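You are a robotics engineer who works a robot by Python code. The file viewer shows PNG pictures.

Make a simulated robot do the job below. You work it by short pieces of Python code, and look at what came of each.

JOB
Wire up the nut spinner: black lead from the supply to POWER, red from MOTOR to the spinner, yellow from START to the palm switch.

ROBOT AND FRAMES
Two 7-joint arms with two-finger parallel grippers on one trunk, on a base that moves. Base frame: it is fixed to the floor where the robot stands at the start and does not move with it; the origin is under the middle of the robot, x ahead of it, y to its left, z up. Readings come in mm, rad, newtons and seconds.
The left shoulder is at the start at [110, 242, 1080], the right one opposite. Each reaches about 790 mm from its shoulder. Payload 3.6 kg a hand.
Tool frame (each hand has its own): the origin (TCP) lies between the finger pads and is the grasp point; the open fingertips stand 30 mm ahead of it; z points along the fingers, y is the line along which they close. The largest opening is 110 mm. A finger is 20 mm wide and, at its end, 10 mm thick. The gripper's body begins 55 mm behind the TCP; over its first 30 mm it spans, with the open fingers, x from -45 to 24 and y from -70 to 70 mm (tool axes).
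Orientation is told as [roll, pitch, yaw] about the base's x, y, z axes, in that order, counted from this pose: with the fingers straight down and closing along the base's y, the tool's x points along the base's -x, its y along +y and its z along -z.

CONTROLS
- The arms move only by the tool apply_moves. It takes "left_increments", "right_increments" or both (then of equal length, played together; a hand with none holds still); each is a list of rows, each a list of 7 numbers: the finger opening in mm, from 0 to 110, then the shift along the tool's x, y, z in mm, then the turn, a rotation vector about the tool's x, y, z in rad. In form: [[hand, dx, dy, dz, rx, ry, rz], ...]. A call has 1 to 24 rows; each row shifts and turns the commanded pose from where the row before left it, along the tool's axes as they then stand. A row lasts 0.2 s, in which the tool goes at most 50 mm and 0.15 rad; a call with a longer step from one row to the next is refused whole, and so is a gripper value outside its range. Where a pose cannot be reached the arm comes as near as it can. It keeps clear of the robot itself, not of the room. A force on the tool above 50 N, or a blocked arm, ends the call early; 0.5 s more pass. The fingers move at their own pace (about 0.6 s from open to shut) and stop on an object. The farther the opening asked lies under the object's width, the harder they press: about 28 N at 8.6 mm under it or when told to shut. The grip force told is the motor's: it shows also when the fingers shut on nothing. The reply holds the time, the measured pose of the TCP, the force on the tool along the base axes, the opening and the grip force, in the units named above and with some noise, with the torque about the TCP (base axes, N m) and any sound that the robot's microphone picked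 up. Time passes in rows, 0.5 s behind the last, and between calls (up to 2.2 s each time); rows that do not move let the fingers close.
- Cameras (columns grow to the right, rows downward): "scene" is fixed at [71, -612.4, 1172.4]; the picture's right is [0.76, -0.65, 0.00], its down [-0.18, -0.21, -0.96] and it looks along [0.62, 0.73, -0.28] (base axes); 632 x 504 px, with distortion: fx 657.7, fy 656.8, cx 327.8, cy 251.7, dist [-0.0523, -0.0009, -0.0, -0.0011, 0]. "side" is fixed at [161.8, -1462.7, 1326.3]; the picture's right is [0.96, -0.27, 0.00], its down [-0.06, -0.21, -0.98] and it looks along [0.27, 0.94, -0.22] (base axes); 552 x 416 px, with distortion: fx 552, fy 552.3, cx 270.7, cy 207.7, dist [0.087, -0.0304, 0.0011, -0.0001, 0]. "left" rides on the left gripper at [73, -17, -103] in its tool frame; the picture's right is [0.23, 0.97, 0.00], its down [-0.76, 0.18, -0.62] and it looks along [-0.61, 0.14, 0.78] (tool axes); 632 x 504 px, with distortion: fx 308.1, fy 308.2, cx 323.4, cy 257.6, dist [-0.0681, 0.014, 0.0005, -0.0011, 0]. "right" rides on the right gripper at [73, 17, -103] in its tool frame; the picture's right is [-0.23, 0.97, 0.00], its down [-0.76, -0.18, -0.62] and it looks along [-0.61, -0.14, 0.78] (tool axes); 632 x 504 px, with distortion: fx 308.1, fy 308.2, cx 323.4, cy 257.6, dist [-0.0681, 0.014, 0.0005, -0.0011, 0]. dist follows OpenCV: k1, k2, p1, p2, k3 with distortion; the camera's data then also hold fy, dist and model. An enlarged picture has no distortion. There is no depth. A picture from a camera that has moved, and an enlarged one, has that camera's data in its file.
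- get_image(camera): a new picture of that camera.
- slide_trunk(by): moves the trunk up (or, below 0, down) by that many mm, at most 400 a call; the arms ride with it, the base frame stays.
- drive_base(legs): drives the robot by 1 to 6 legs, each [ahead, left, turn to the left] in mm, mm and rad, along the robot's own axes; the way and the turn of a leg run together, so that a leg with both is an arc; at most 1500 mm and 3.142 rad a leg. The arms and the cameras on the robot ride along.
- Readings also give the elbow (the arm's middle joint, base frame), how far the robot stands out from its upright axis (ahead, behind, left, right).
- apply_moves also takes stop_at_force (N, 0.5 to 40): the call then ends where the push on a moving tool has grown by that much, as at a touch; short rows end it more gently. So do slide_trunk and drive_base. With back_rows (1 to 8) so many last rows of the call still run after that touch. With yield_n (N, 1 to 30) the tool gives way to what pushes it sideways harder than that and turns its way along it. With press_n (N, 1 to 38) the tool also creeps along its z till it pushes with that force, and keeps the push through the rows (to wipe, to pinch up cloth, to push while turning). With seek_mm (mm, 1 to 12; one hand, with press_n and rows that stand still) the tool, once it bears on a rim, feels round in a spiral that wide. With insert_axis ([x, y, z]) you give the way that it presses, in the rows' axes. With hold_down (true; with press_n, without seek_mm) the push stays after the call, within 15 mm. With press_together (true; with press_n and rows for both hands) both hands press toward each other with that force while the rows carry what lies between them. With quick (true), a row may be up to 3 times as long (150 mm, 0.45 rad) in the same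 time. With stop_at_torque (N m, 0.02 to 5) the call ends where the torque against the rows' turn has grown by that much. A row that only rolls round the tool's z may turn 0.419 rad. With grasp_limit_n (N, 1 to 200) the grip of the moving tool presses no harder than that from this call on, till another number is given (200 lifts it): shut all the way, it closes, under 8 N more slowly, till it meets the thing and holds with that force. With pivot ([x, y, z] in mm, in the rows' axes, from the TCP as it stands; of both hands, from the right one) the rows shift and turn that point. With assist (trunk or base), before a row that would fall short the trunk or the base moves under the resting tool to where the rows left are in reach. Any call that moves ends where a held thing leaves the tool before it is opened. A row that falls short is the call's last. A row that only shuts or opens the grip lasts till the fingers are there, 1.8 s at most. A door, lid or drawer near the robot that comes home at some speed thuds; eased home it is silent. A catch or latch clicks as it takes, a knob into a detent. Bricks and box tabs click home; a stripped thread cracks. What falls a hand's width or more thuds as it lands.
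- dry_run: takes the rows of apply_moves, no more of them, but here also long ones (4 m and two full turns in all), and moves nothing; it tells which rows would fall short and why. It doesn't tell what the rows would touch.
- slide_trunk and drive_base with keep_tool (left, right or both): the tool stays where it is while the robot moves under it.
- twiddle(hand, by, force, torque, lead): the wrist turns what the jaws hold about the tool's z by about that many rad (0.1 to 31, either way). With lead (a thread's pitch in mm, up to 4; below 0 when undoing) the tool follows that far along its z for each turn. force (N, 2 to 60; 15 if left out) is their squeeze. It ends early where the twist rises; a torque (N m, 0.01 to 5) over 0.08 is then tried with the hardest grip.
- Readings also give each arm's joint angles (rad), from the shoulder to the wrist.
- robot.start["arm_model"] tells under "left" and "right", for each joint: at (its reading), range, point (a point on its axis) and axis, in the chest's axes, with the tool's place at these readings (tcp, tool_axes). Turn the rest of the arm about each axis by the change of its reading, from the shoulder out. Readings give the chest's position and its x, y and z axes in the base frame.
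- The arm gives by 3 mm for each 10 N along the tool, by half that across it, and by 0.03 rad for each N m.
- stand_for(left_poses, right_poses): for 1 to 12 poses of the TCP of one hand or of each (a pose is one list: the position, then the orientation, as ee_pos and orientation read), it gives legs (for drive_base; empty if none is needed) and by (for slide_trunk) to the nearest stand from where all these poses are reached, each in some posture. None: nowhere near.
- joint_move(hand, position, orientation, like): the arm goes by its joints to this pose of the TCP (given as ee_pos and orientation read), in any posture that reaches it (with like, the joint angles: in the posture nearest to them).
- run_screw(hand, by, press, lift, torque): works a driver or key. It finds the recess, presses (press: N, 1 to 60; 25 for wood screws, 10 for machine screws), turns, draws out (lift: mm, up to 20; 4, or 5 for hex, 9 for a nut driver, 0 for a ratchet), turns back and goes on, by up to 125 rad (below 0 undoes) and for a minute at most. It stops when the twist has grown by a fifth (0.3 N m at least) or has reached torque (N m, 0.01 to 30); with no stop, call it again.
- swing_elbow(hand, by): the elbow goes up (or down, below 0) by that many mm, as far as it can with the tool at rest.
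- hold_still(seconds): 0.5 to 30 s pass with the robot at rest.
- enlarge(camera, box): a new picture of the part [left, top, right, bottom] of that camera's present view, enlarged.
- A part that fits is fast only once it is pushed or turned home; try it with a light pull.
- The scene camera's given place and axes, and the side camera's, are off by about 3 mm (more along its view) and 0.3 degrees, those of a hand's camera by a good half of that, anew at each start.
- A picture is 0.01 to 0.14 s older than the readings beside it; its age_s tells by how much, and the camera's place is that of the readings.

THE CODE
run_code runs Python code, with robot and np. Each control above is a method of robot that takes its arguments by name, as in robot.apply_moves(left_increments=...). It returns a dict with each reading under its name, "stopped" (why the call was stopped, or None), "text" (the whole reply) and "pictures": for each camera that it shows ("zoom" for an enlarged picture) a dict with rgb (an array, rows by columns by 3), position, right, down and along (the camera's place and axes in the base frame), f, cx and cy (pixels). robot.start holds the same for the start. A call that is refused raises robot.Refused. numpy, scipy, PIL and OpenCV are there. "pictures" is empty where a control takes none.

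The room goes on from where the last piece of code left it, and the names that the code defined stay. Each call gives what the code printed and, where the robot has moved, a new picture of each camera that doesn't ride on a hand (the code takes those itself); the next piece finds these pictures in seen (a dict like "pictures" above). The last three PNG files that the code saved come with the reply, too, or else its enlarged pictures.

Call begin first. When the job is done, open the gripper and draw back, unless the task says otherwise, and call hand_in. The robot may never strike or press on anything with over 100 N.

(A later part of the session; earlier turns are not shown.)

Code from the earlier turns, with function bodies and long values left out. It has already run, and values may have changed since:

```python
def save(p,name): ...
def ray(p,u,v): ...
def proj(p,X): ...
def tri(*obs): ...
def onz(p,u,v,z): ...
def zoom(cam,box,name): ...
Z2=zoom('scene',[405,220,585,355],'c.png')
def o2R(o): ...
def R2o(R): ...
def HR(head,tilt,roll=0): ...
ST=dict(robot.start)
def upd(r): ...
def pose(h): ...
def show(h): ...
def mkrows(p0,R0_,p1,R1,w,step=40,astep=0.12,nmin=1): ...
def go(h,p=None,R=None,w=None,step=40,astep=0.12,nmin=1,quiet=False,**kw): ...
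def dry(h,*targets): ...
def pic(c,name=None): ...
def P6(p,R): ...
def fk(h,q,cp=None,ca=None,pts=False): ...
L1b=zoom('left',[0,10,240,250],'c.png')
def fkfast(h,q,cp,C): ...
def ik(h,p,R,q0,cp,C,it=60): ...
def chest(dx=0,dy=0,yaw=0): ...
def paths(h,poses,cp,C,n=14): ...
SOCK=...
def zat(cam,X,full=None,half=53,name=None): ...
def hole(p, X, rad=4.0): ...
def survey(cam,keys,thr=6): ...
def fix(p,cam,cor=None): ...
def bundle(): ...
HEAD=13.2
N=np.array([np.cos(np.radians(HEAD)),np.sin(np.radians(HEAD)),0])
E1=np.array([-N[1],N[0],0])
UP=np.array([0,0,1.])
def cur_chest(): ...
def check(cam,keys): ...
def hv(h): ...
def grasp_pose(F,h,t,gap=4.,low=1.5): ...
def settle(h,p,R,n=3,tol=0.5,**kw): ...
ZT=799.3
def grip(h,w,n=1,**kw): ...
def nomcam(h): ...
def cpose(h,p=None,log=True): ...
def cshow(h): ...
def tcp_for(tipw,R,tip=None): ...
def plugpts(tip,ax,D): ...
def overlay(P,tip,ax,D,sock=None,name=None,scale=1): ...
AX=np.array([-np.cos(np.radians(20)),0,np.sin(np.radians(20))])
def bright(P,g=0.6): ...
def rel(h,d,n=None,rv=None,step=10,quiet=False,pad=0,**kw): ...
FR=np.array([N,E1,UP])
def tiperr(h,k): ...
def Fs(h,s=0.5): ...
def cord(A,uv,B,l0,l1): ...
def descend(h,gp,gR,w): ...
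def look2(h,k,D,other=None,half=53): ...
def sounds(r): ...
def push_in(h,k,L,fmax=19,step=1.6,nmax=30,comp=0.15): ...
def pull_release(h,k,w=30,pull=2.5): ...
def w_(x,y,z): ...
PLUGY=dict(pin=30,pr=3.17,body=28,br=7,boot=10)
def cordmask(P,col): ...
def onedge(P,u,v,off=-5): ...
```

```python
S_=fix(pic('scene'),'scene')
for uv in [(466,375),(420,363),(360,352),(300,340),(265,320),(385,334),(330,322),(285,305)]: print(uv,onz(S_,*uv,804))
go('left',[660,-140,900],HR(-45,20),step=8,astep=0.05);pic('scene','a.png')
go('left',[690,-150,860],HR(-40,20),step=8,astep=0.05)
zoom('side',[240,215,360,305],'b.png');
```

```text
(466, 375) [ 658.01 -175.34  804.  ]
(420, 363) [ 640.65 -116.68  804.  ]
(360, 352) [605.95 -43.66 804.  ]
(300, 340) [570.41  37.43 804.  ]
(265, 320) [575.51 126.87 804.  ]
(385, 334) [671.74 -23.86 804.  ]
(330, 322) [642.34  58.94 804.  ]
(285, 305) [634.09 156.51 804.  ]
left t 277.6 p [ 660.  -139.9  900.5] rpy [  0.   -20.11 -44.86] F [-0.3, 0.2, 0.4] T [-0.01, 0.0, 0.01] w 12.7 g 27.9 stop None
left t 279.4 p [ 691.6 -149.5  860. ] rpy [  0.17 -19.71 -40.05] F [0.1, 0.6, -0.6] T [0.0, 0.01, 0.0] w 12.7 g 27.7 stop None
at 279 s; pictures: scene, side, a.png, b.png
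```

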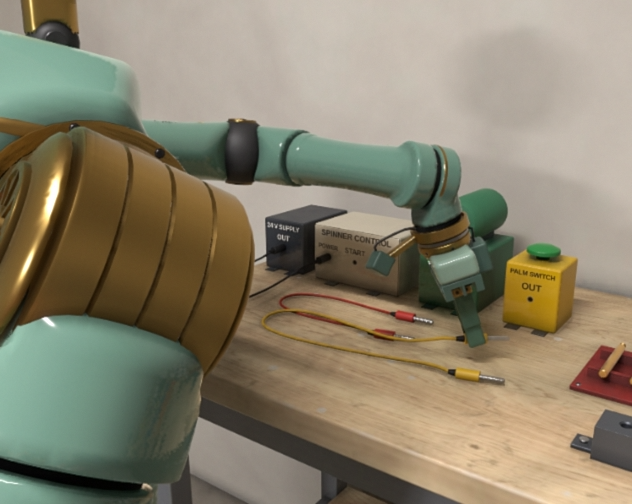

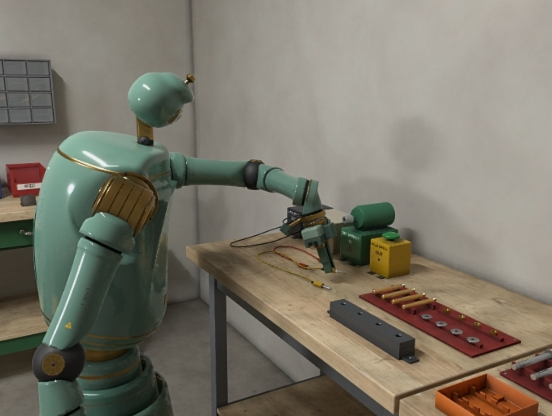

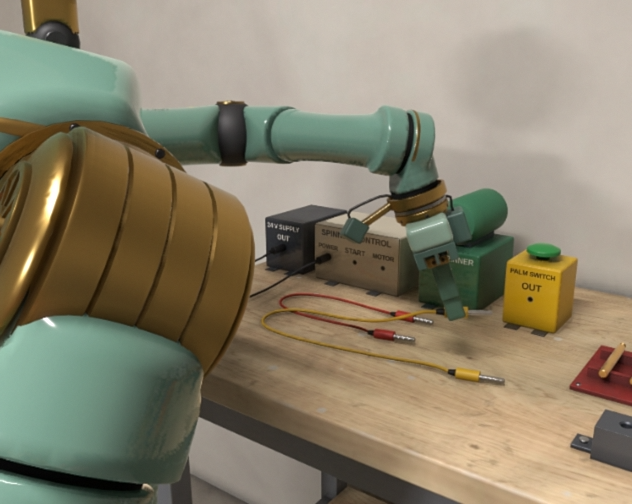

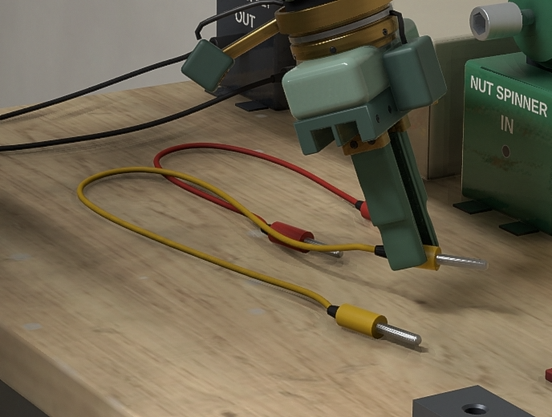

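```python
go('left',[695,-160,842],HR(-38,20),step=6,astep=0.05)
r=rel('left',[0,0,-13],step=0.8,stop_at_force=3)
rel('left',[0,0,1],n=1,quiet=True)
zoom('scene',[250,260,520,420],'a.png');zoom('side',[240,215,360,305],'b.png');
```

```text
left t 280.6 p [ 691.8 -159.6  839.6] rpy [  0.11 -20.17 -38.27] F [0.1, -0.9, 0.5] T [0.02, -0.01, -0.05] w 12.7 g 28.1 stop None
left t 284.5 p [ 693.1 -161.1  832.5] rpy [  0.11 -20.17 -38.27] F [0.3, 0.8, 1.4] T [0.02, 0.06, -0.02] w 12.7 g 27.9 stop stopped in row 17 (left hand): the force on the tool changed by as much as was asked; the commanded pose now lies on the row's line, as far along as the tool got
at 285 s; pictures: scene, side, a.png, b.png
```

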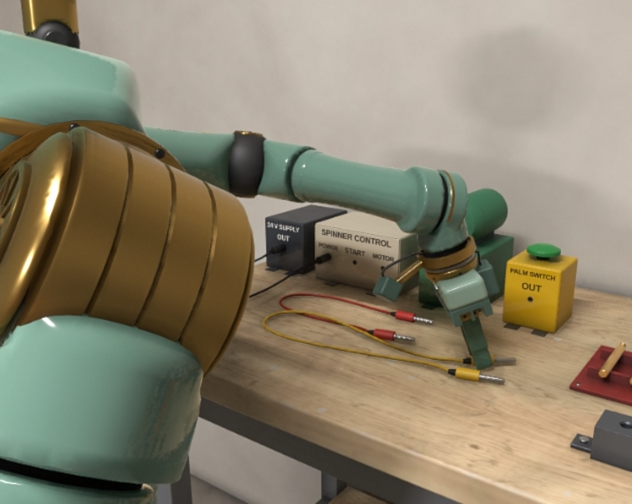

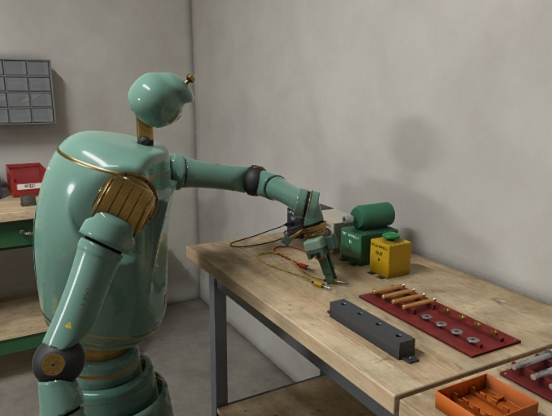

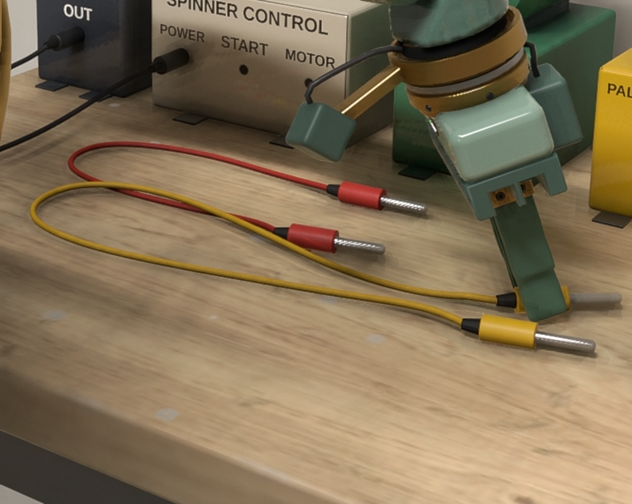

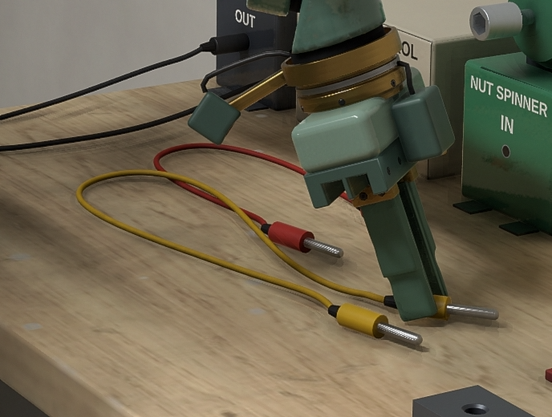

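```python
grip('left',24,3);rel('left',[0,0,60],step=12)
go('left',[690,20,930],HR(-70,10),w=80,step=25);upd(robot.hold_still(seconds=0.5));print(ST['left_joint angles'])
pic('left','l.png')
A=fix(zat('left',[705,-15,807],half=110,name='a.png'),'left');B=fix(zat('scene',[705,-15,807],half=53,name='b.png'),'scene')
```

```text
left t 286.0 p [ 693.  -160.1  832.7] rpy [  0.11 -20.17 -38.27] F [0.7, 0.6, 0.3] T [0.03, -0.01, 0.03] w 23.6 g 0.1 stop None
left t 287.4 p [ 693.9 -160.7  893.2] rpy [  0.11 -20.17 -38.27] F [0.0, -0.7, -0.8] T [0.0, -0.01, -0.02] w 23.6 g 0.0 stop None
left t 289.6 p [690.2  21.6 929.5] rpy [ -0.4  -10.14 -69.79] F [0.0, -0.6, -0.5] T [0.02, 0.01, 0.0] w 80.4 g 0.0 stop None
[1.805, 0.817, -1.419, 1.77, 2.19, -1.855, 0.508]
at 290 s; pictures: scene, side, l.png, a.png, b.png
```

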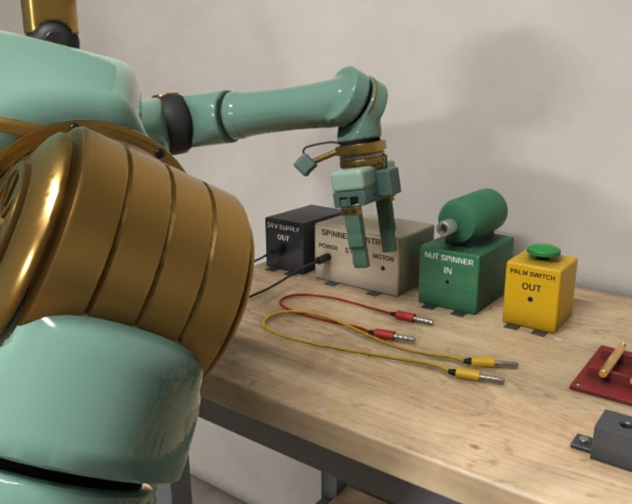

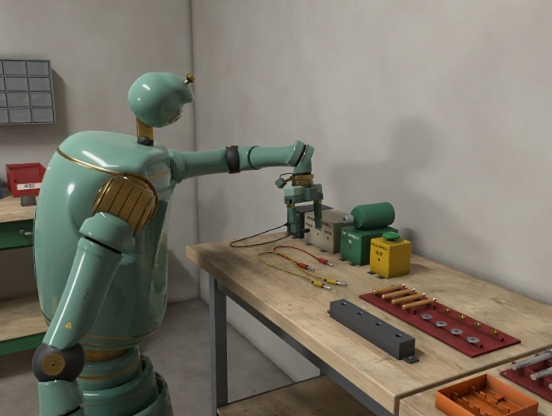

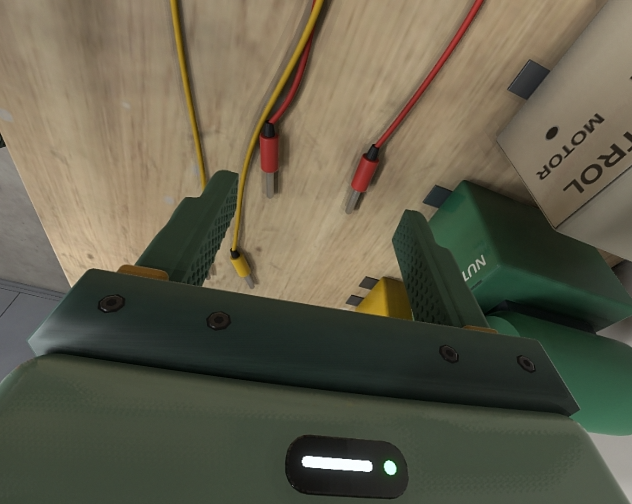

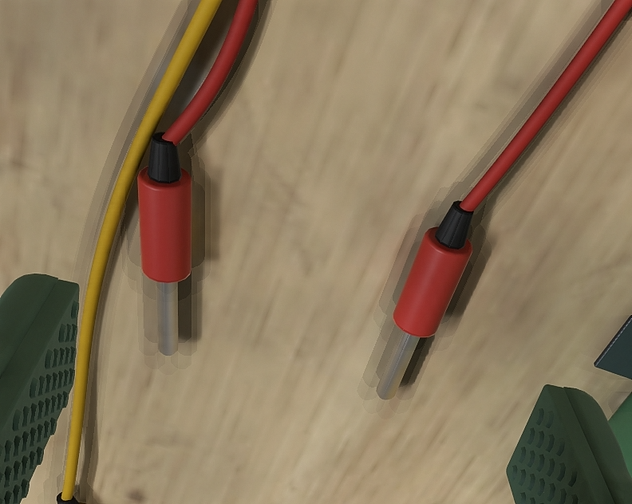

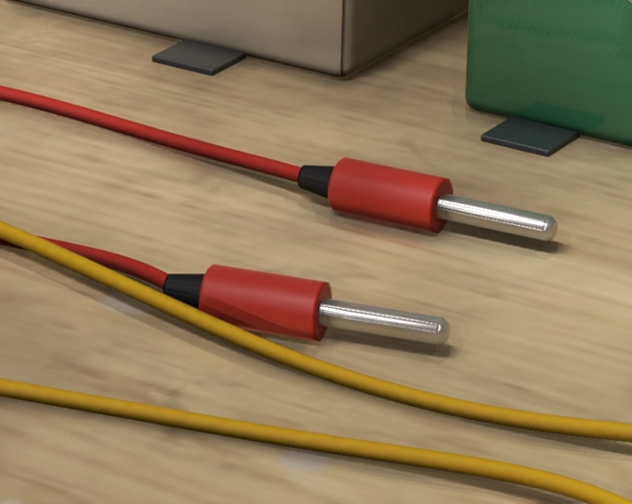

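```python
def plug_from(ts,bs):
    t_,r1=tri(*ts);b_,r2=tri(*bs);d=t_-b_;hd=np.degrees(np.arctan2(d[1],d[0]));u=hv(hd)
    print('sphere',t_,r1,'boot',b_,r2,'head %.1f len %.1f'%(hd,np.linalg.norm(d)))
    mid_=(t_+b_)/2;mid_[2]=ZT+7;tip=mid_+u*(64.83/2+3.17);return tip,hd
tipR2,hdR2=plug_from(((A,386,391),(B,544,227)),((A,462,207),(B,300,179)))
plug_from(((A,168,347),(B,435,329)),((A,164,138),(B,166,287)))
print('nose',tri((fix(Z2,'scene'),132,47),(fix(L1b,'left'),87,375)))
NOSE=tri((fix(Z2,'scene'),132,47),(fix(L1b,'left'),87,375))[0]
def clearance(p,R):
    # gripper as boxes (tool axes) against the panel boxes, the nose, the motor and the palm button
    def box(x,y,z): return np.array(np.meshgrid(np.linspace(*x,8),np.linspace(*y,29),np.linspace(*z,7))).reshape(3,-1).T
    G=np.vstack([box((-24,24),(-70,70),(-85,-55)),box((-46,24),(-70,70),(-120,-70))])@R.T+p
    L=(G-SOCK['spn'])@FR.T;L[:,2]=G[:,2]
    dbox=np.hypot(np.maximum(-L[:,0],0),np.maximum(L[:,2]-899,0)).min()
    nz=NOSE[2];nx=(NOSE-SOCK['spn'])@N;rr=np.hypot(L[:,1],L[:,2]-nz)
    dn=np.hypot(np.maximum(nx-L[:,0],0),np.maximum(rr-13,0)).min()
    dm=np.hypot(np.maximum(0-L[:,0],0),np.maximum(rr-36,0)).min()
    bs=(SOCK['pal']-SOCK['spn'])@E1;rb=np.hypot(L[:,0]-38,L[:,1]-bs)
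    db=np.hypot(np.maximum(rb-28,0),np.maximum(L[:,2]-922,0)).min()
    return dict(box=round(dbox,1),nose=round(dn,1),motor=round(dm,1),button=round(db,1))
F_=tipR2-hv(hdR2)*30
for t in (20,28,35,40):
    gp,gR=grasp_pose(F_,hdR2,t,gap=4,low=1.0);TIP=gR.T@(tipR2-gp);Ri=HR(HEAD,t)
    print(t,'pick',clearance(gp,gR),'up',clearance(gp+[0,0,30],gR),'mot',clearance(tcp_for(SOCK['mot']+N*30,Ri),Ri),'spn',clearance(tcp_for(SOCK['spn']+N*30,Ri),Ri),'pal',clearance(tcp_for(SOCK['pal']+N*30,Ri),Ri))
```

```text
sphere [749.36 -40.63 806.21] [0.04 0.04] boot [728.77  21.23 805.43] [0.24 0.24] head -71.6 len 65.2
sphere [683.8  -65.07 806.73] [0.12 0.12] boot [654.98  -6.82 806.11] [0.28 0.28] head -63.7 len 65.0
nose (array([794.92, -16.31, 932.16]), array([0.09, 0.09]))
20 pick {'box': np.float64(7.9), 'nose': np.float64(14.4), 'motor': np.float64(6.5), 'button': np.float64(132.0)} up {'box': np.float64(13.6), 'nose': np.float64(12.0), 'motor': np.float64(6.5), 'button': np.float64(133.7)} mot {'box': np.float64(36.3), 'nose': np.float64(32.1), 'motor': np.float64(13.6), 'button': np.float64(154.8)} spn {'box': np.float64(36.3), 'nose': np.float64(0.0), 'motor': np.float64(4.4), 'button': np.float64(53.8)} pal {'box': np.float64(36.1), 'nose': np.float64(46.9), 'motor': np.float64(27.1), 'button': np.float64(30.6)}
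28 pick {'box': np.float64(9.0), 'nose': np.float64(27.9), 'motor': np.float64(10.0), 'button': np.float64(146.5)} up {'box': np.float64(12.6), 'nose': np.float64(26.2), 'motor': np.float64(9.1), 'button': np.float64(148.3)} mot {'box': np.float64(43.5), 'nose': np.float64(33.2), 'motor': np.float64(23.4), 'button': np.float64(159.0)} spn {'box': np.float64(43.4), 'nose': np.float64(5.2), 'motor': np.float64(19.2), 'button': np.float64(62.7)} pal {'box': np.float64(43.3), 'nose': np.float64(47.7), 'motor': np.float64(33.2), 'button': np.float64(41.9)}
35 pick {'box': np.float64(9.9), 'nose': np.float64(39.8), 'motor': np.float64(20.3), 'button': np.float64(159.1)} up {'box': np.float64(12.4), 'nose': np.float64(38.2), 'motor': np.float64(18.9), 'button': np.float64(160.6)} mot {'box': np.float64(49.9), 'nose': np.float64(36.9), 'motor': np.float64(34.5), 'button': np.float64(163.2)} spn {'box': np.float64(49.9), 'nose': np.float64(10.8), 'motor': np.float64(31.9), 'button': np.float64(70.7)} pal {'box': np.float64(49.7), 'nose': np.float64(50.3), 'motor': np.float64(41.7), 'button': np.float64(51.2)}
40 pick {'box': np.float64(10.5), 'nose': np.float64(48.6), 'motor': np.float64(28.7), 'button': np.float64(167.8)} up {'box': np.float64(12.4), 'nose': np.float64(46.5), 'motor': np.float64(26.7), 'button': np.float64(169.1)} mot {'box': np.float64(54.5), 'nose': np.float64(39.6), 'motor': np.float64(42.7), 'button': np.float64(166.3)} spn {'box': np.float64(54.4), 'nose': np.float64(18.0), 'motor': np.float64(40.7), 'button': np.float64(76.4)} pal {'box': np.float64(54.2), 'nose': np.float64(52.5), 'motor': np.float64(48.5), 'button': np.float64(57.8)}
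at 290 s; pictures: none, as the robot has not moved
```

```python
TILT=28
gp,gR=grasp_pose(F_,hdR2,TILT,gap=4,low=1.0);print(gp)
go('left',gp-N*25+[0,0,80],gR,w=28,step=20)
go('left',gp-N*10+[0,0,35],gR,step=10,stop_at_force=5)
def descend(h,gp,gR,w):
    for dz,st in ((25,8),(7,5)):
        r=go(h,gp+[0,0,dz],gR,w=w,step=st,quiet=True,stop_at_force=5)
        if r['stopped']: return r
    upd(robot.hold_still(seconds=0.5))
    pc,Rc=cpose(h);pp,_=pose(h);e=gp-(pc+pp)/2
    rel(h,[e[0],e[1],0],n=1,quiet=True)
    r=rel(h,[0,0,e[2]-3.5],step=0.7,stop_at_force=3)
    cshow(h);return r
r=descend('left',gp,gR,28)
A=fix(zat('left',F_,half=80,name='a.png'),'left');B=fix(zat('scene',F_,half=53,name='b.png'),'scene')
```

```text
[732.33  10.54 831.48]
left t 291.1 p [707.1   2.7 913.4] rpy [  0.4  -27.79 -71.96] F [0.4, -0.3, 0.2] T [-0.01, -0.03, 0.01] w 27.9 g 0.1 stop None
left t 293.6 p [722.6   9.2 864.1] rpy [ -0.11 -28.02 -71.28] F [-0.7, -0.5, 0.9] T [0.04, 0.03, 0.03] w 27.9 g 0.0 stop None
left t 300.4 p [733.   11.2 830.9] rpy [ -0.06 -28.07 -71.68] F [-1.1, 0.1, 1.6] T [-0.03, -0.01, 0.01] w 27.6 g 0.0 stop stopped in row 15 (left hand): the force on the tool changed by as much as was asked; the commanded pose now lies on the row's line, as far along as the tool got
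   cam-pose [732.23  11.45 830.87] [ -0.19 -28.   -71.65] diff [-0.43  0.65  0.2  -0.12 -0.08  0.03]
at 300 s; pictures: scene, side, a.png, b.png
```

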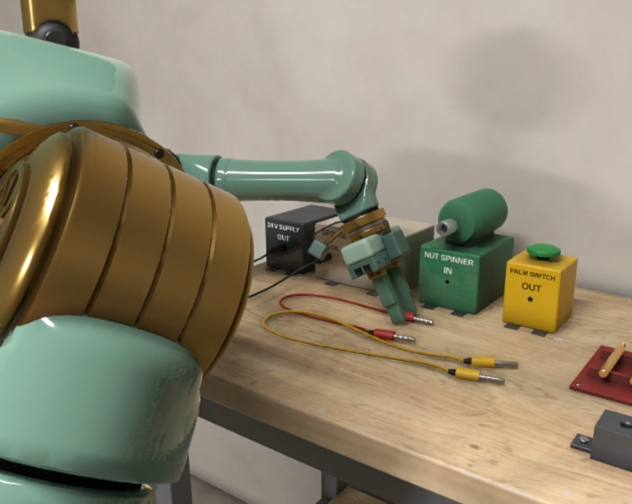

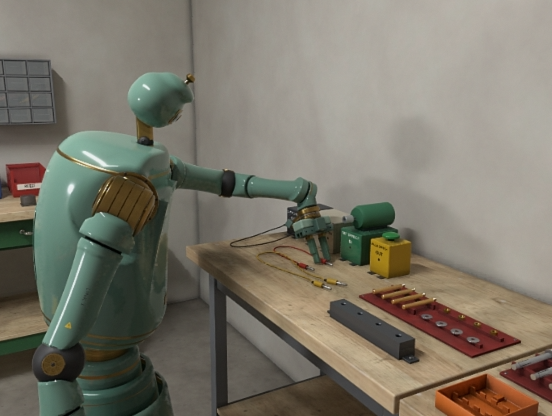

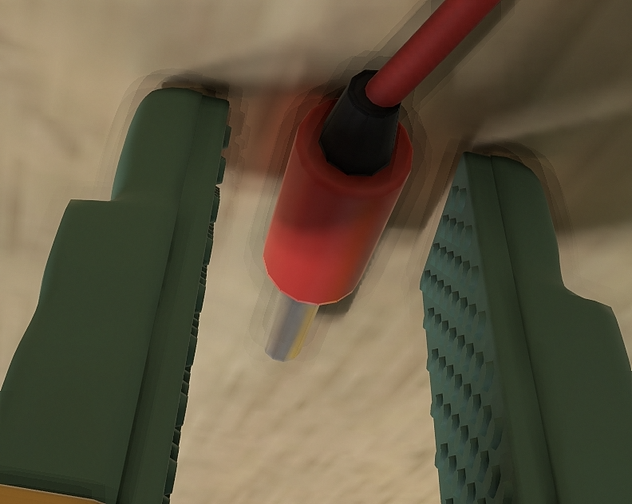

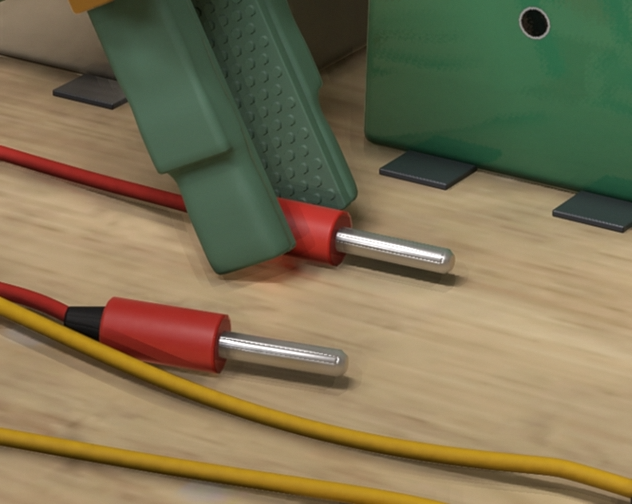

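```python
def close_lift(h,tipw,t,D,lift):
    global TIP,AX
    rel(h,[0,0,0.7],n=1,quiet=True);grip(h,0,3)
    pc,Rc=cpose(h);pp,_=pose(h);pm=(pc+pp)/2
    TIP=Rc.T@(tipw-pm);print('TIP',TIP);TIP[1]=0
    AX=np.array([-np.cos(np.radians(t)),0,np.sin(np.radians(t))])
    rel(h,lift,step=8,pad=1)
    pz=zat(h,pose(h)[0]+pose(h)[1]@(TIP-AX*25),half=53);pc,Rc=cpose(h,pz)
    overlay(bright(fix(pz,h),.8),pc+Rc@TIP,Rc@AX,D,None,'a.png')
    B=fix(zat('scene',pc+Rc@(TIP-AX*25),half=53),'scene');overlay(bright(B,.8),pc+Rc@TIP,Rc@AX,D,None,'b.png')
close_lift('left',tipR2,TILT,PLUGY,-N*12+UP*40)
```

```text
left t 301.7 p [732.   11.4 831.7] rpy [  0.   -28.36 -71.51] F [0.9, 0.0, 1.4] T [-0.02, -0.06, -0.01] w 12.7 g 28.4 stop None
TIP [-38.89  -0.36  49.5 ]
left t 303.2 p [721.7   9.5 870.5] rpy [  0.   -28.25 -71.39] F [0.0, 0.0, -0.5] T [0.02, -0.02, 0.02] w 12.7 g 27.6 stop None
at 303 s; pictures: scene, side, a.png, b.png
```

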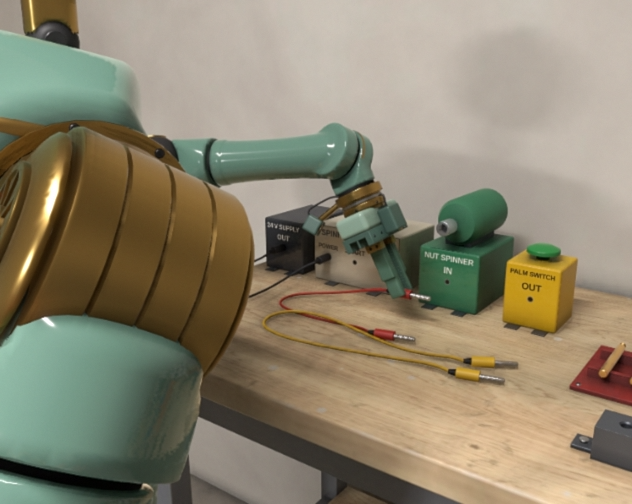

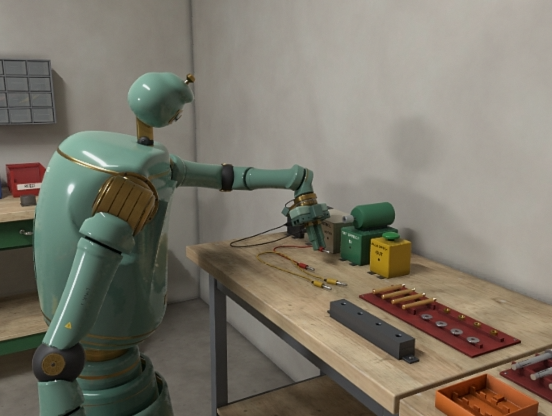

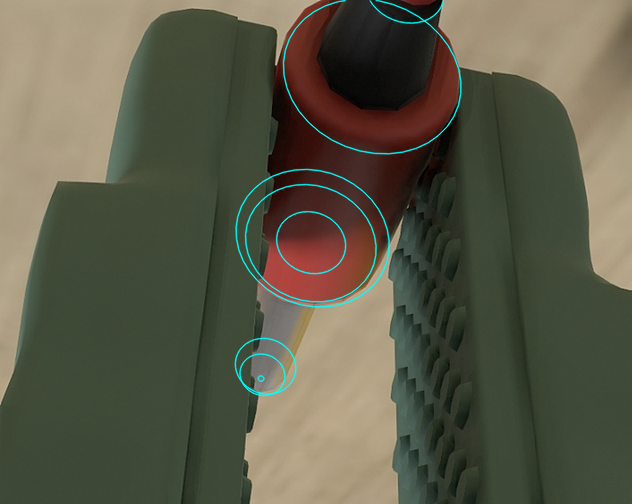

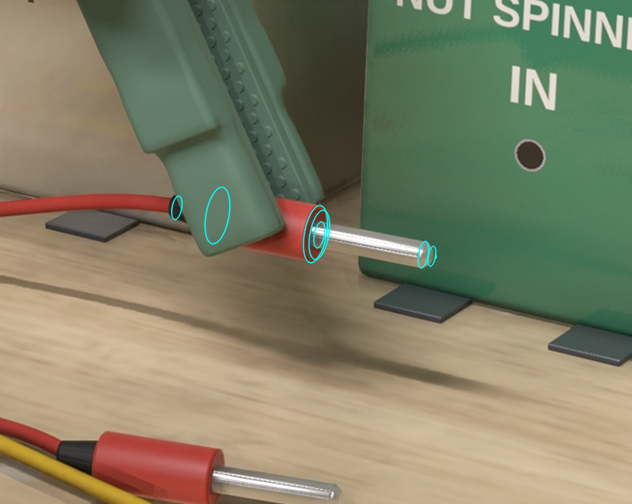

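```python
TIP[1]=-0.8
Rin=HR(HEAD,TILT)
way=[(np.array([700,15,878.]),HR(-40,TILT)),(np.array([695,45,878.]),HR(0,TILT)),(tcp_for(SOCK['mot']-N*20,Rin),Rin)]
print([clearance(*w) for w in way]);r=dry('left',*way)
if 'every row' in r['text']:
    go('left',*way[0],step=8,astep=0.06);pic('scene','a.png')
    go('left',*way[1],step=8,astep=0.06)
    go('left',*way[2],step=8,astep=0.06);upd(robot.hold_still(seconds=0.5));print(ST['left_joint angles'])
    tiperr('left','mot');look2('left','mot',PLUGY,['scene'])
```

```text
[{'box': np.float64(67.7), 'nose': np.float64(78.8), 'motor': np.float64(73.8), 'button': np.float64(201.4)}, {'box': np.float64(102.9), 'nose': np.float64(92.2), 'motor': np.float64(108.3), 'button': np.float64(185.1)}, {'box': np.float64(87.6), 'nose': np.float64(59.5), 'motor': np.float64(71.3), 'button': np.float64(180.9)}]
5 every row is in reach
left t 305.5 p [699.3  14.2 880.1] rpy [  0.17 -27.96 -40.51] F [0.4, -1.1, 0.1] T [0.01, -0.04, 0.01] w 12.7 g 28.0 stop None
left t 308.5 p [694.8  44.5 878.4] rpy [  0.17 -28.13   0.29] F [-0.6, -0.7, 0.2] T [0.03, 0.03, 0.0] w 12.7 g 27.8 stop None
left t 310.3 p [713.9  84.7 868.1] rpy [  0.11 -27.79  13.24] F [-0.4, -0.4, -0.3] T [0.0, 0.0, -0.01] w 12.7 g 27.8 stop None
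[1.609, 0.927, -1.44, 1.998, 1.541, -1.864, 2.075]
   tip-sock (in,left,up) [-20.88   0.39  -1.74] axis head/elev [13.11 -0.21]
   tip-sock [-20.88   0.39  -1.74]
at 311 s; pictures: scene, side, c.png, a.png
```

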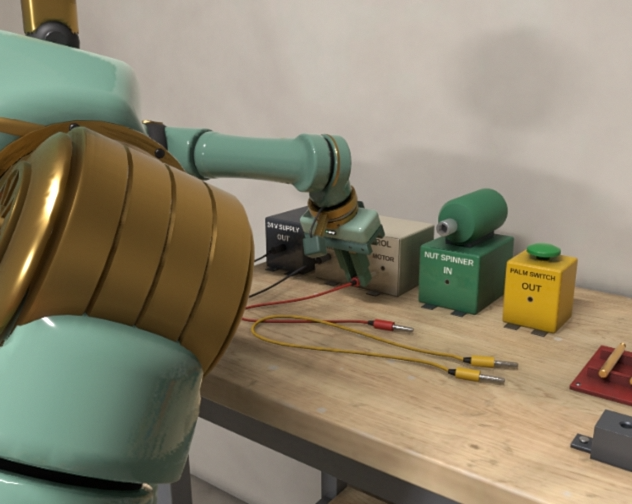

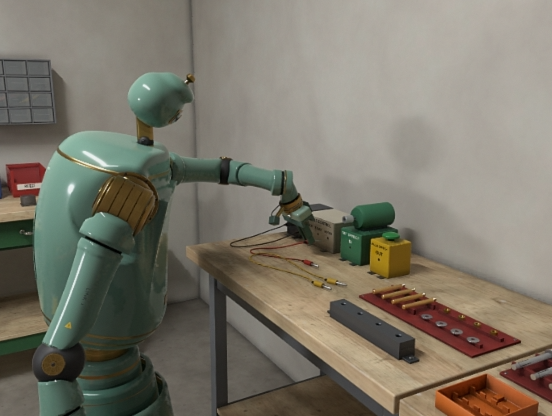

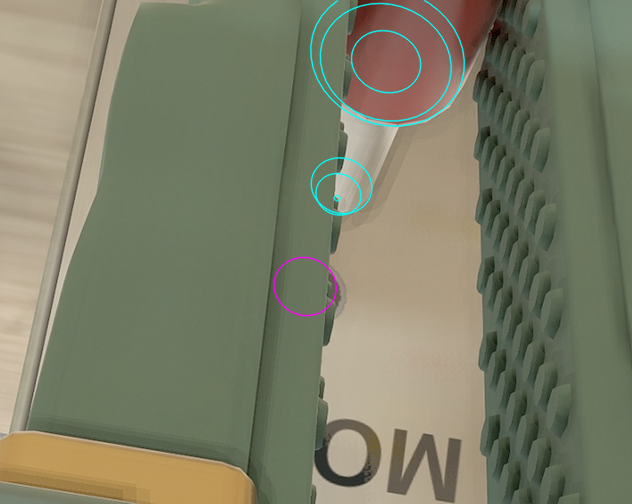

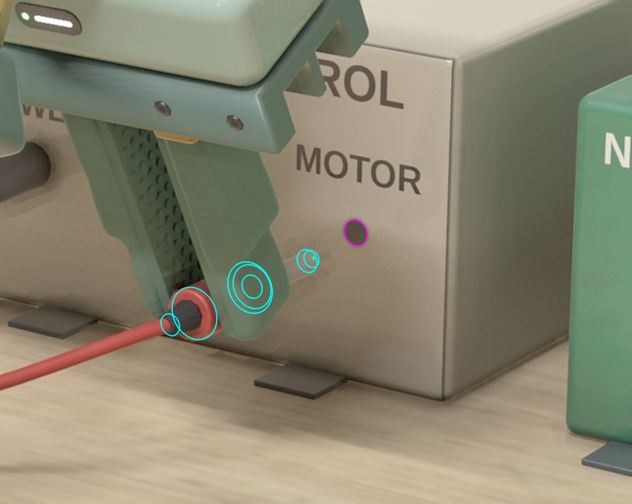

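```python
rel('left',FR.T@np.array([16.8,-0.2,2.0]),step=4,pad=2)
look2('left','mot',PLUGY,['scene'])
zat('scene',SOCK['mot']-N*6,half=20,name='b.png');
```

```text
left t 312.3 p [731.7  87.7 869.7] rpy [  0.11 -27.79  13.24] F [0.1, 0.8, 0.1] T [0.0, 0.02, 0.01] w 12.7 g 27.7 stop None
   tip-sock [-3.52  0.58  1.78]
at 312 s; pictures: scene, side, c.png, a.png, b.png
```

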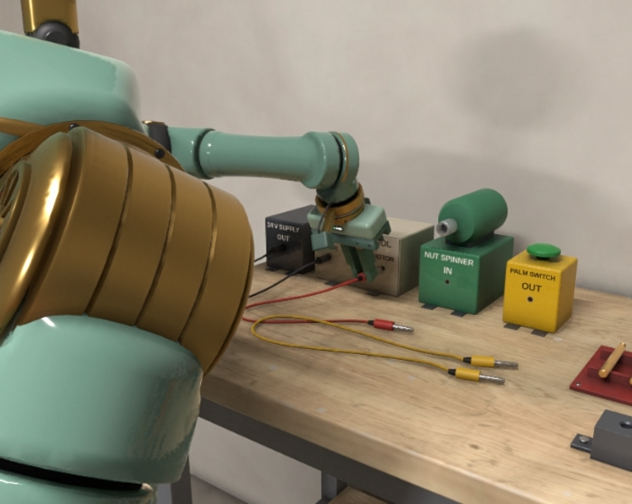

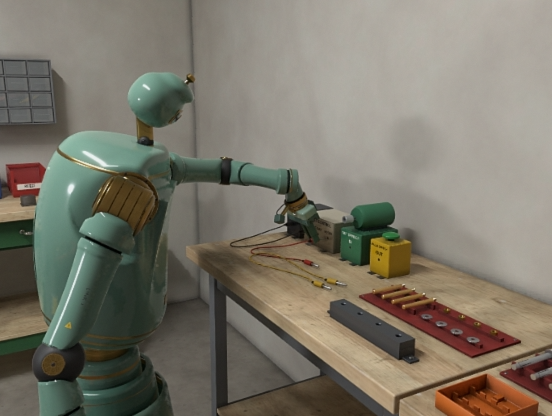

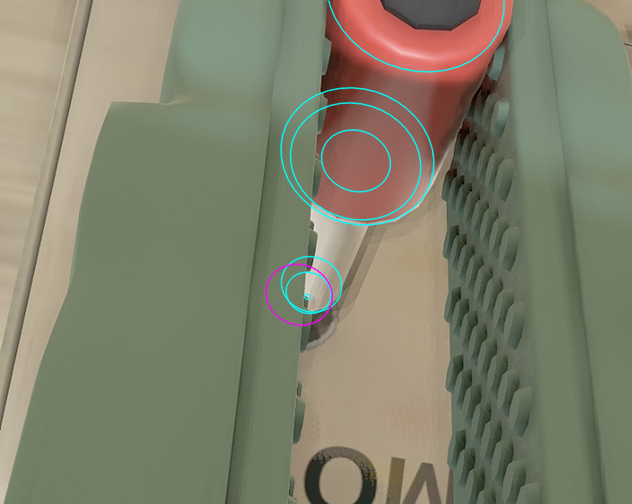

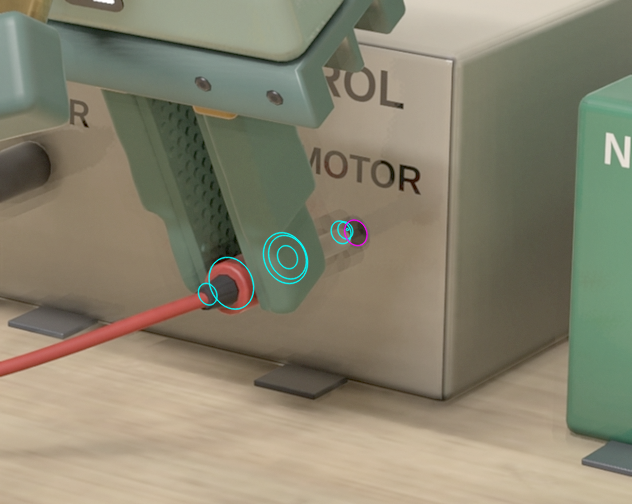

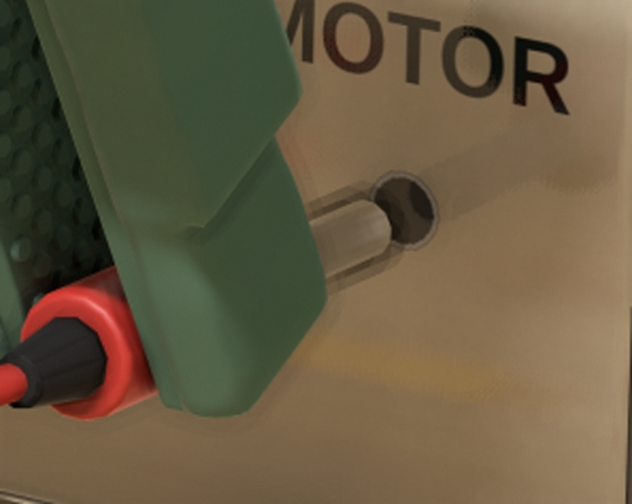

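```python
rel('left',-0.3*E1,n=1,quiet=True)
push_in('left','mot',30,nmax=34)
look2('left','mot',PLUGY,['scene'])
```

```text
0 F [0.02 0.1  0.1 ] e [-2.16 -0.67  1.41] w 12.7 [] 
1 F [0.19 0.37 0.5 ] e [-0.48  0.19  0.64] w 12.7 [] 
2 F [-0.15  0.24 -0.5 ] e [ 1.12  0.04 -0.64] w 12.7 [] 
3 F [-0.43 -0.52 -0.3 ] e [2.69 0.07 0.17] w 12.7 [] 
4 F [ 0.54  1.   -0.1 ] e [4.31 0.58 0.33] w 12.7 [] 
5 F [-1.29 -1.13  0.3 ] e [5.33 0.02 0.45] w 12.7 [] 
6 F [-0.16 -0.68  1.  ] e [8.29 0.7  1.25] w 12.7 [] 
7 F [-0.7  1.4  1.6] e [9.13 1.11 0.95] w 12.7 [] 
8 F [-0.84 -0.52  1.5 ] e [ 9.67 -0.37  1.07] w 12.7 [] 
9 F [-1.24 -0.02  0.  ] e [12.19 -0.12  0.34] w 12.7 [] 
10 F [-2.63  1.03  0.9 ] e [13.77  0.18  0.46] w 12.7 [] 
11 F [-4.12  1.27  1.5 ] e [13.47 -0.12  0.7 ] w 12.7 [] 
12 F [-3.18  0.03  0.3 ] e [15.59  0.3   0.84] w 12.7 [] 
13 F [-2.53  0.18  1.1 ] e [17.54 -0.42  0.5 ] w 12.7 [] 
14 F [-3.63  0.75  1.5 ] e [19.46  0.16  0.77] w 12.7 [] 
15 F [-6.24  1.87  0.7 ] e [20.04  0.25  0.72] w 12.7 [] 
16 F [-7.06  1.86  1.3 ] e [20.03  0.19  1.04] w 12.7 [] 
17 F [-8.12  1.29  3.1 ] e [21.09  0.57  1.6 ] w 12.7 [] 
18 F [-11.04   1.56   1.4 ] e [22.48 -0.25  1.12] w 12.7 [] 
19 F [-8.2   0.07  0.9 ] e [24.41  0.17  1.44] w 12.7 [] 
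20 F [-8.94 -0.88  1.3 ] e [27.72  0.43  0.41] w 12.7 [] 
21 F [-8.35  0.31  2.3 ] e [28.23  0.75 -0.58] w 12.7 [] 
22 F [-9.89 -0.14  0.6 ] e [30.06 -0.14  0.7 ] w 12.7 [] 
23 F [-9.32 -1.62  0.  ] e [30.71 -0.78  1.09] w 12.7 ['heard: snap'] 
24 F [-10.23  -0.68  -0.1 ] e [31.87  0.73  0.87] w 12.7 [] 
25 F [-16.19   1.02  -0.4 ] e [31.85  0.45  0.81] w 12.7 [] 
26 F [-20.38   2.01   0.9 ] e [32.01  0.12  0.5 ] w 12.7 [] 
   tip-sock [31.78 -0.24  0.46]
at 337 s; pictures: scene, side, c.png, a.png
```

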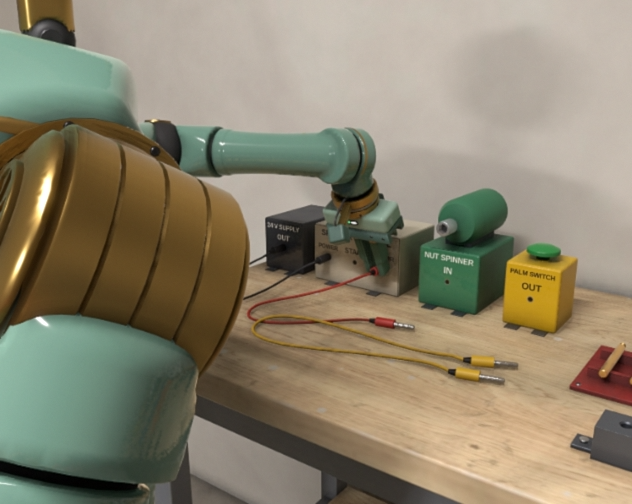

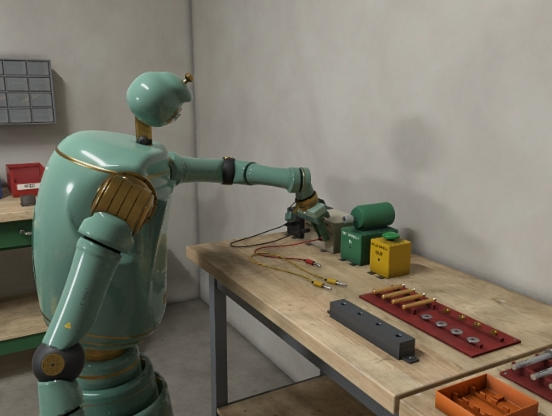

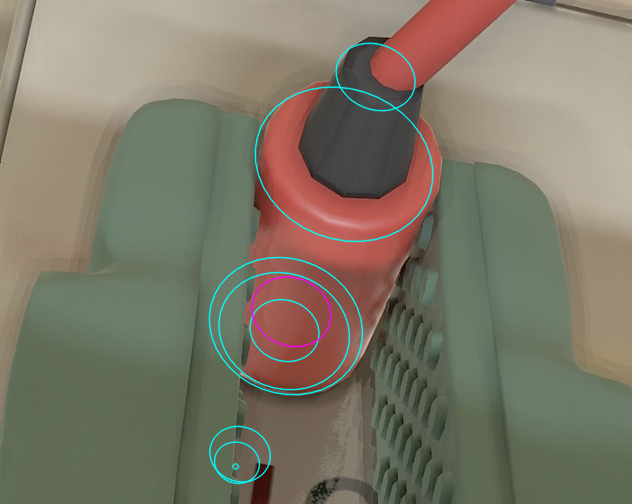

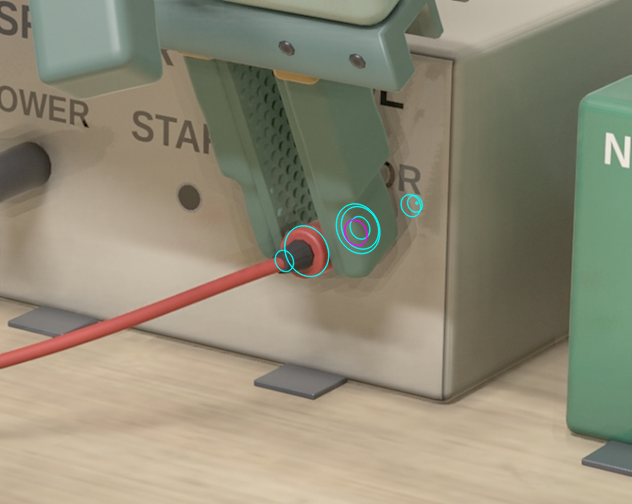

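```python
pull_release('left','mot')
rel('left',-N*15+UP*50,step=10)
S_=fix(pic('scene'),'scene');c=onz(S_,388,323,806.3);print(c)
go('left',c+[-20,15,100],HR(-55,15),w=60,step=20);upd(robot.hold_still(seconds=0.5))
pic('left','l.png')
A=fix(zat('left',c,half=90,name='a.png'),'left');B=fix(zat('scene',c+[10,10,15],half=66,name='b.png'),'scene')
```

```text
[-15.79   1.44   0.4 ] []
[-12.03  -0.05   1.7 ] []
[-8.73 -0.42  0.3 ] []
[-4.49 -1.21  0.1 ] []
[-1.51 -2.93 -1.1 ] []
[ 0.6  -2.71 -2.4 ] []
[ 3.07 -0.93  1.  ] []
   tip-sock (in,left,up) [30.94  0.27 -0.23] axis head/elev [13.08 -0.1 ]
   F(in,left,up) [-1.31  0.1   1.5 ] T [0.   0.01 0.04]
left t 344.3 p [767.5  95.8 869. ] rpy [ -0.11 -27.85  13.18] F [-0.2, 0.7, 0.2] T [-0.01, -0.01, -0.01] w 29.8 g 0.1 stop None
[]
left t 345.9 p [753.2  92.4 920.6] rpy [ -0.11 -27.85  13.18] F [-0.3, 1.6, 0.6] T [-0.02, 0.03, -0.02] w 29.8 g 0.1 stop None
[699.    -2.67 806.3 ]
left t 348.6 p [678.1  14.3 904.8] rpy [  0.   -15.01 -55.06] F [0.0, -0.2, 0.7] T [0.06, 0.0, -0.02] w 59.7 g 0.1 stop None
at 349 s; pictures: scene, side, l.png, a.png, b.png
```

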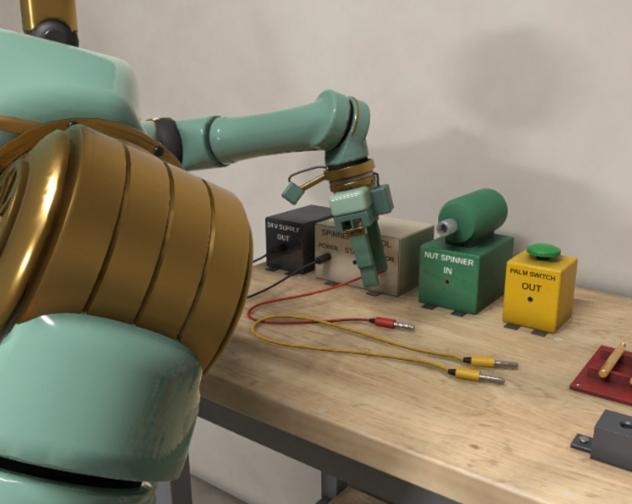

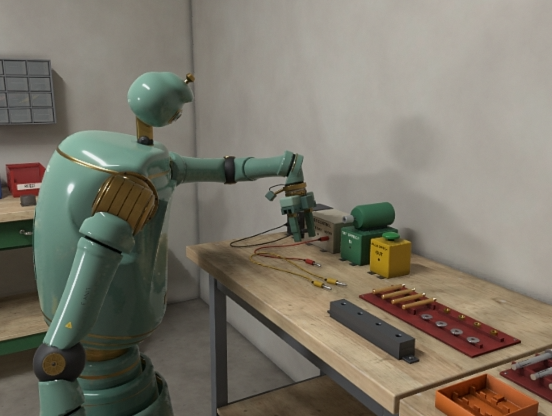

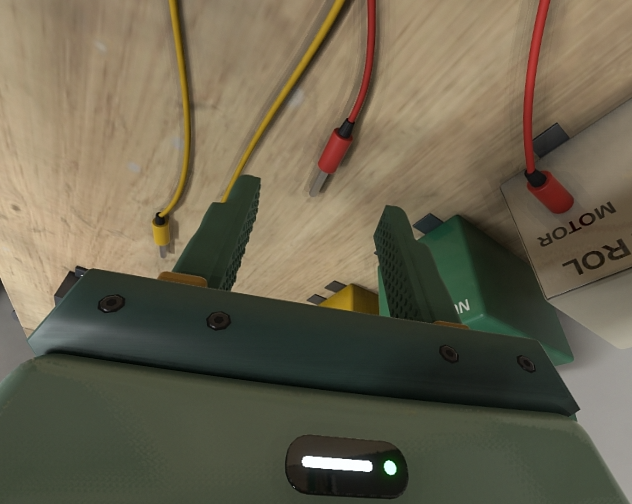

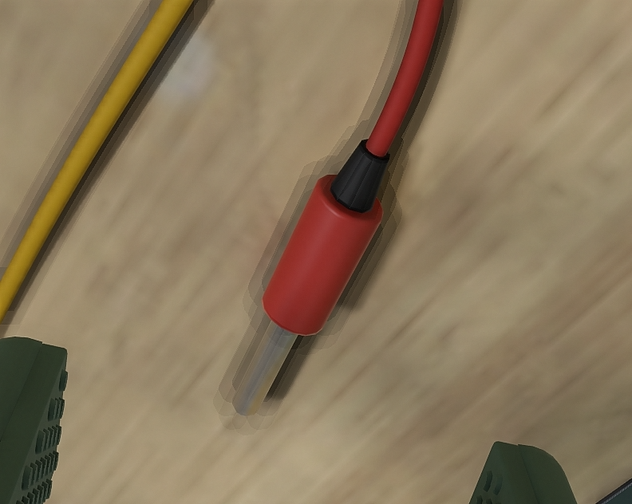

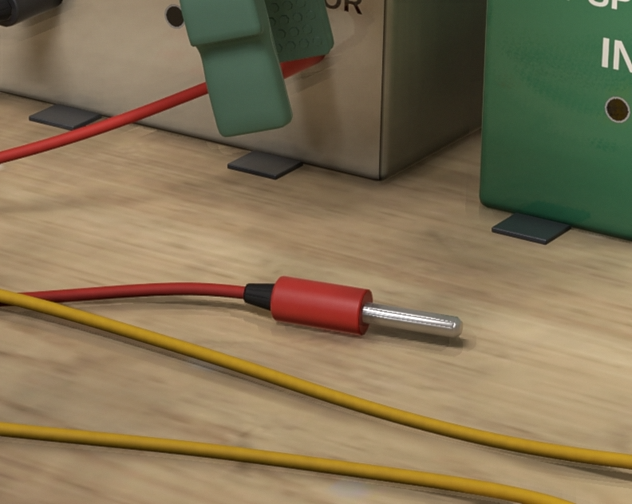

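```python
tipR1,hdR1=plug_from(((A,247,404),(B,452,326)),((A,376,148),(B,246,294)))
TILT=38;F_=tipR1-hv(hdR1)*30
gp,gR=grasp_pose(F_,hdR1,TILT,gap=3,low=1.0);print(gp,clearance(gp,gR))
def gdist(p,R,X):
    L=(np.array(X)-p)@R
    def bd(lo,hi): return np.linalg.norm(np.maximum(np.maximum(np.array(lo)-L,L-np.array(hi)),0),axis=-1)
    return np.minimum(np.minimum(bd((-24,-70,-85),(24,70,-55)),bd((-46,-70,-120),(24,70,-70))),bd((52,-38,-135),(100,4,-88)))
print('to MOTOR plug axis',gdist(gp,gR,[SOCK['mot']-N*s_ for s_ in (0,20,38,60,90)]))
r=dry('left',(gp+[0,0,40],gR),(gp,gR))
if 'every row' in r['text']:
    go('left',gp+[0,0,55],gR,w=28,step=15)
    r=descend('left',gp,gR,28)
    A=fix(zat('left',F_,half=80,name='a.png'),'left');B=fix(zat('scene',F_+[-20,40,20],half=80,name='b.png'),'scene')
```

```text
sphere [715.38 -36.31 807.05] [1.14 1.14] boot [687.65  22.81 805.84] [0.7 0.7] head -64.9 len 65.3
[691.42  14.76 830.1 ] {'box': np.float64(51.7), 'nose': np.float64(69.1), 'motor': np.float64(64.6), 'button': np.float64(194.6)}
to MOTOR plug axis [61.36 42.42 26.47 15.36 14.93]
3 every row is in reach
left t 350.3 p [692.6  14.7 886.3] rpy [  0.   -38.16 -64.97] F [0.3, 0.2, 0.2] T [0.02, -0.03, 0.04] w 27.7 g 0.0 stop None
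left t 357.7 p [689.5  15.  830. ] rpy [  0.   -38.16 -64.86] F [0.2, 0.0, 2.0] T [-0.03, 0.0, 0.0] w 27.7 g 0.6 stop stopped in row 14 (left hand): the force on the tool changed by as much as was asked; the commanded pose now lies on the row's line, as far along as the tool got
   cam-pose [690.81  14.22 829.3 ] [  0.05 -38.1  -64.78] diff [ 0.56 -0.85 -1.33  0.1  -0.06  0.06]
at 358 s; pictures: scene, side, a.png, b.png
```

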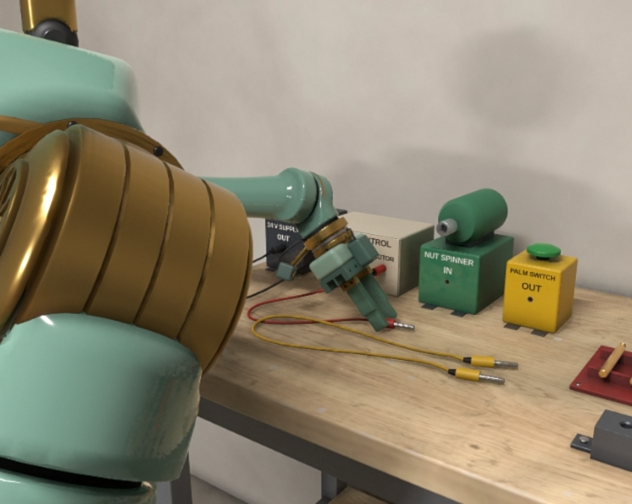

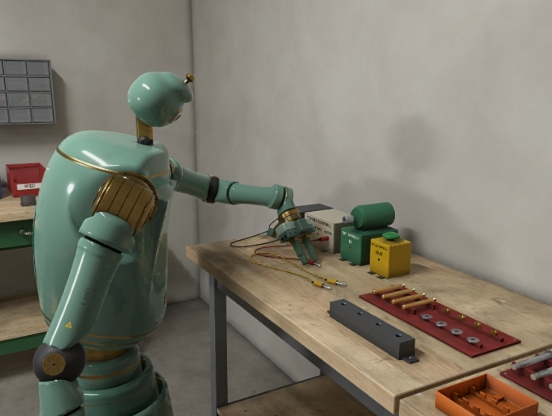

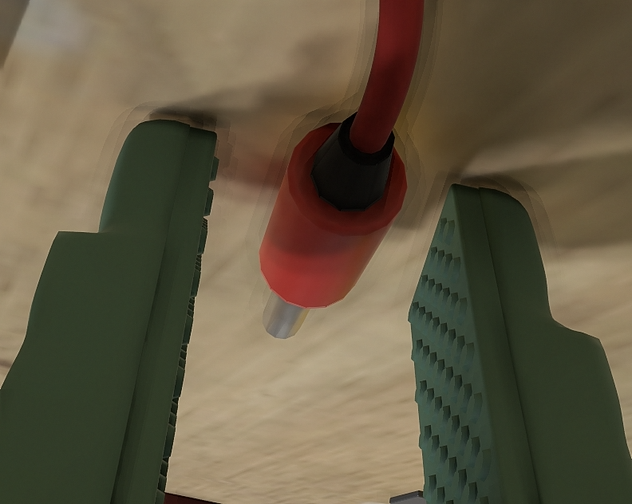

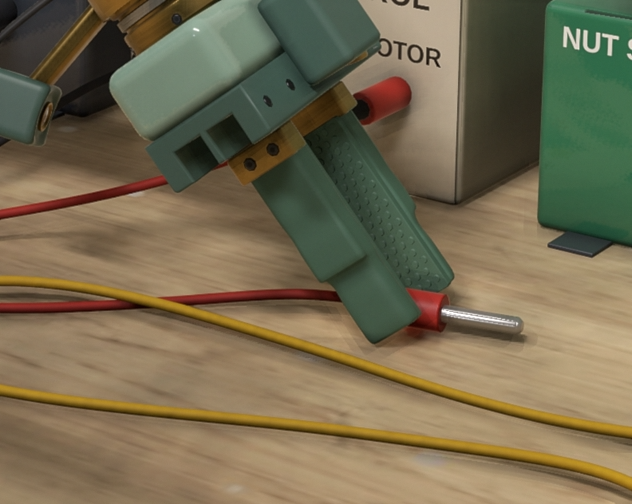

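```python
close_lift('left',tipR1,TILT,PLUGY,UP*40)
```

```text
left t 359.0 p [690.   15.6 830.3] rpy [  0.   -38.16 -64.86] F [0.7, -0.5, -0.2] T [0.01, 0.0, 0.0] w 12.3 g 27.9 stop None
TIP [-32.93   1.07  56.59]
left t 360.5 p [691.   15.5 869.5] rpy [  0.06 -38.1  -64.86] F [0.2, -0.1, -1.0] T [0.0, -0.03, 0.02] w 12.3 g 28.1 stop None
at 360 s; pictures: scene, side, a.png, b.png
```

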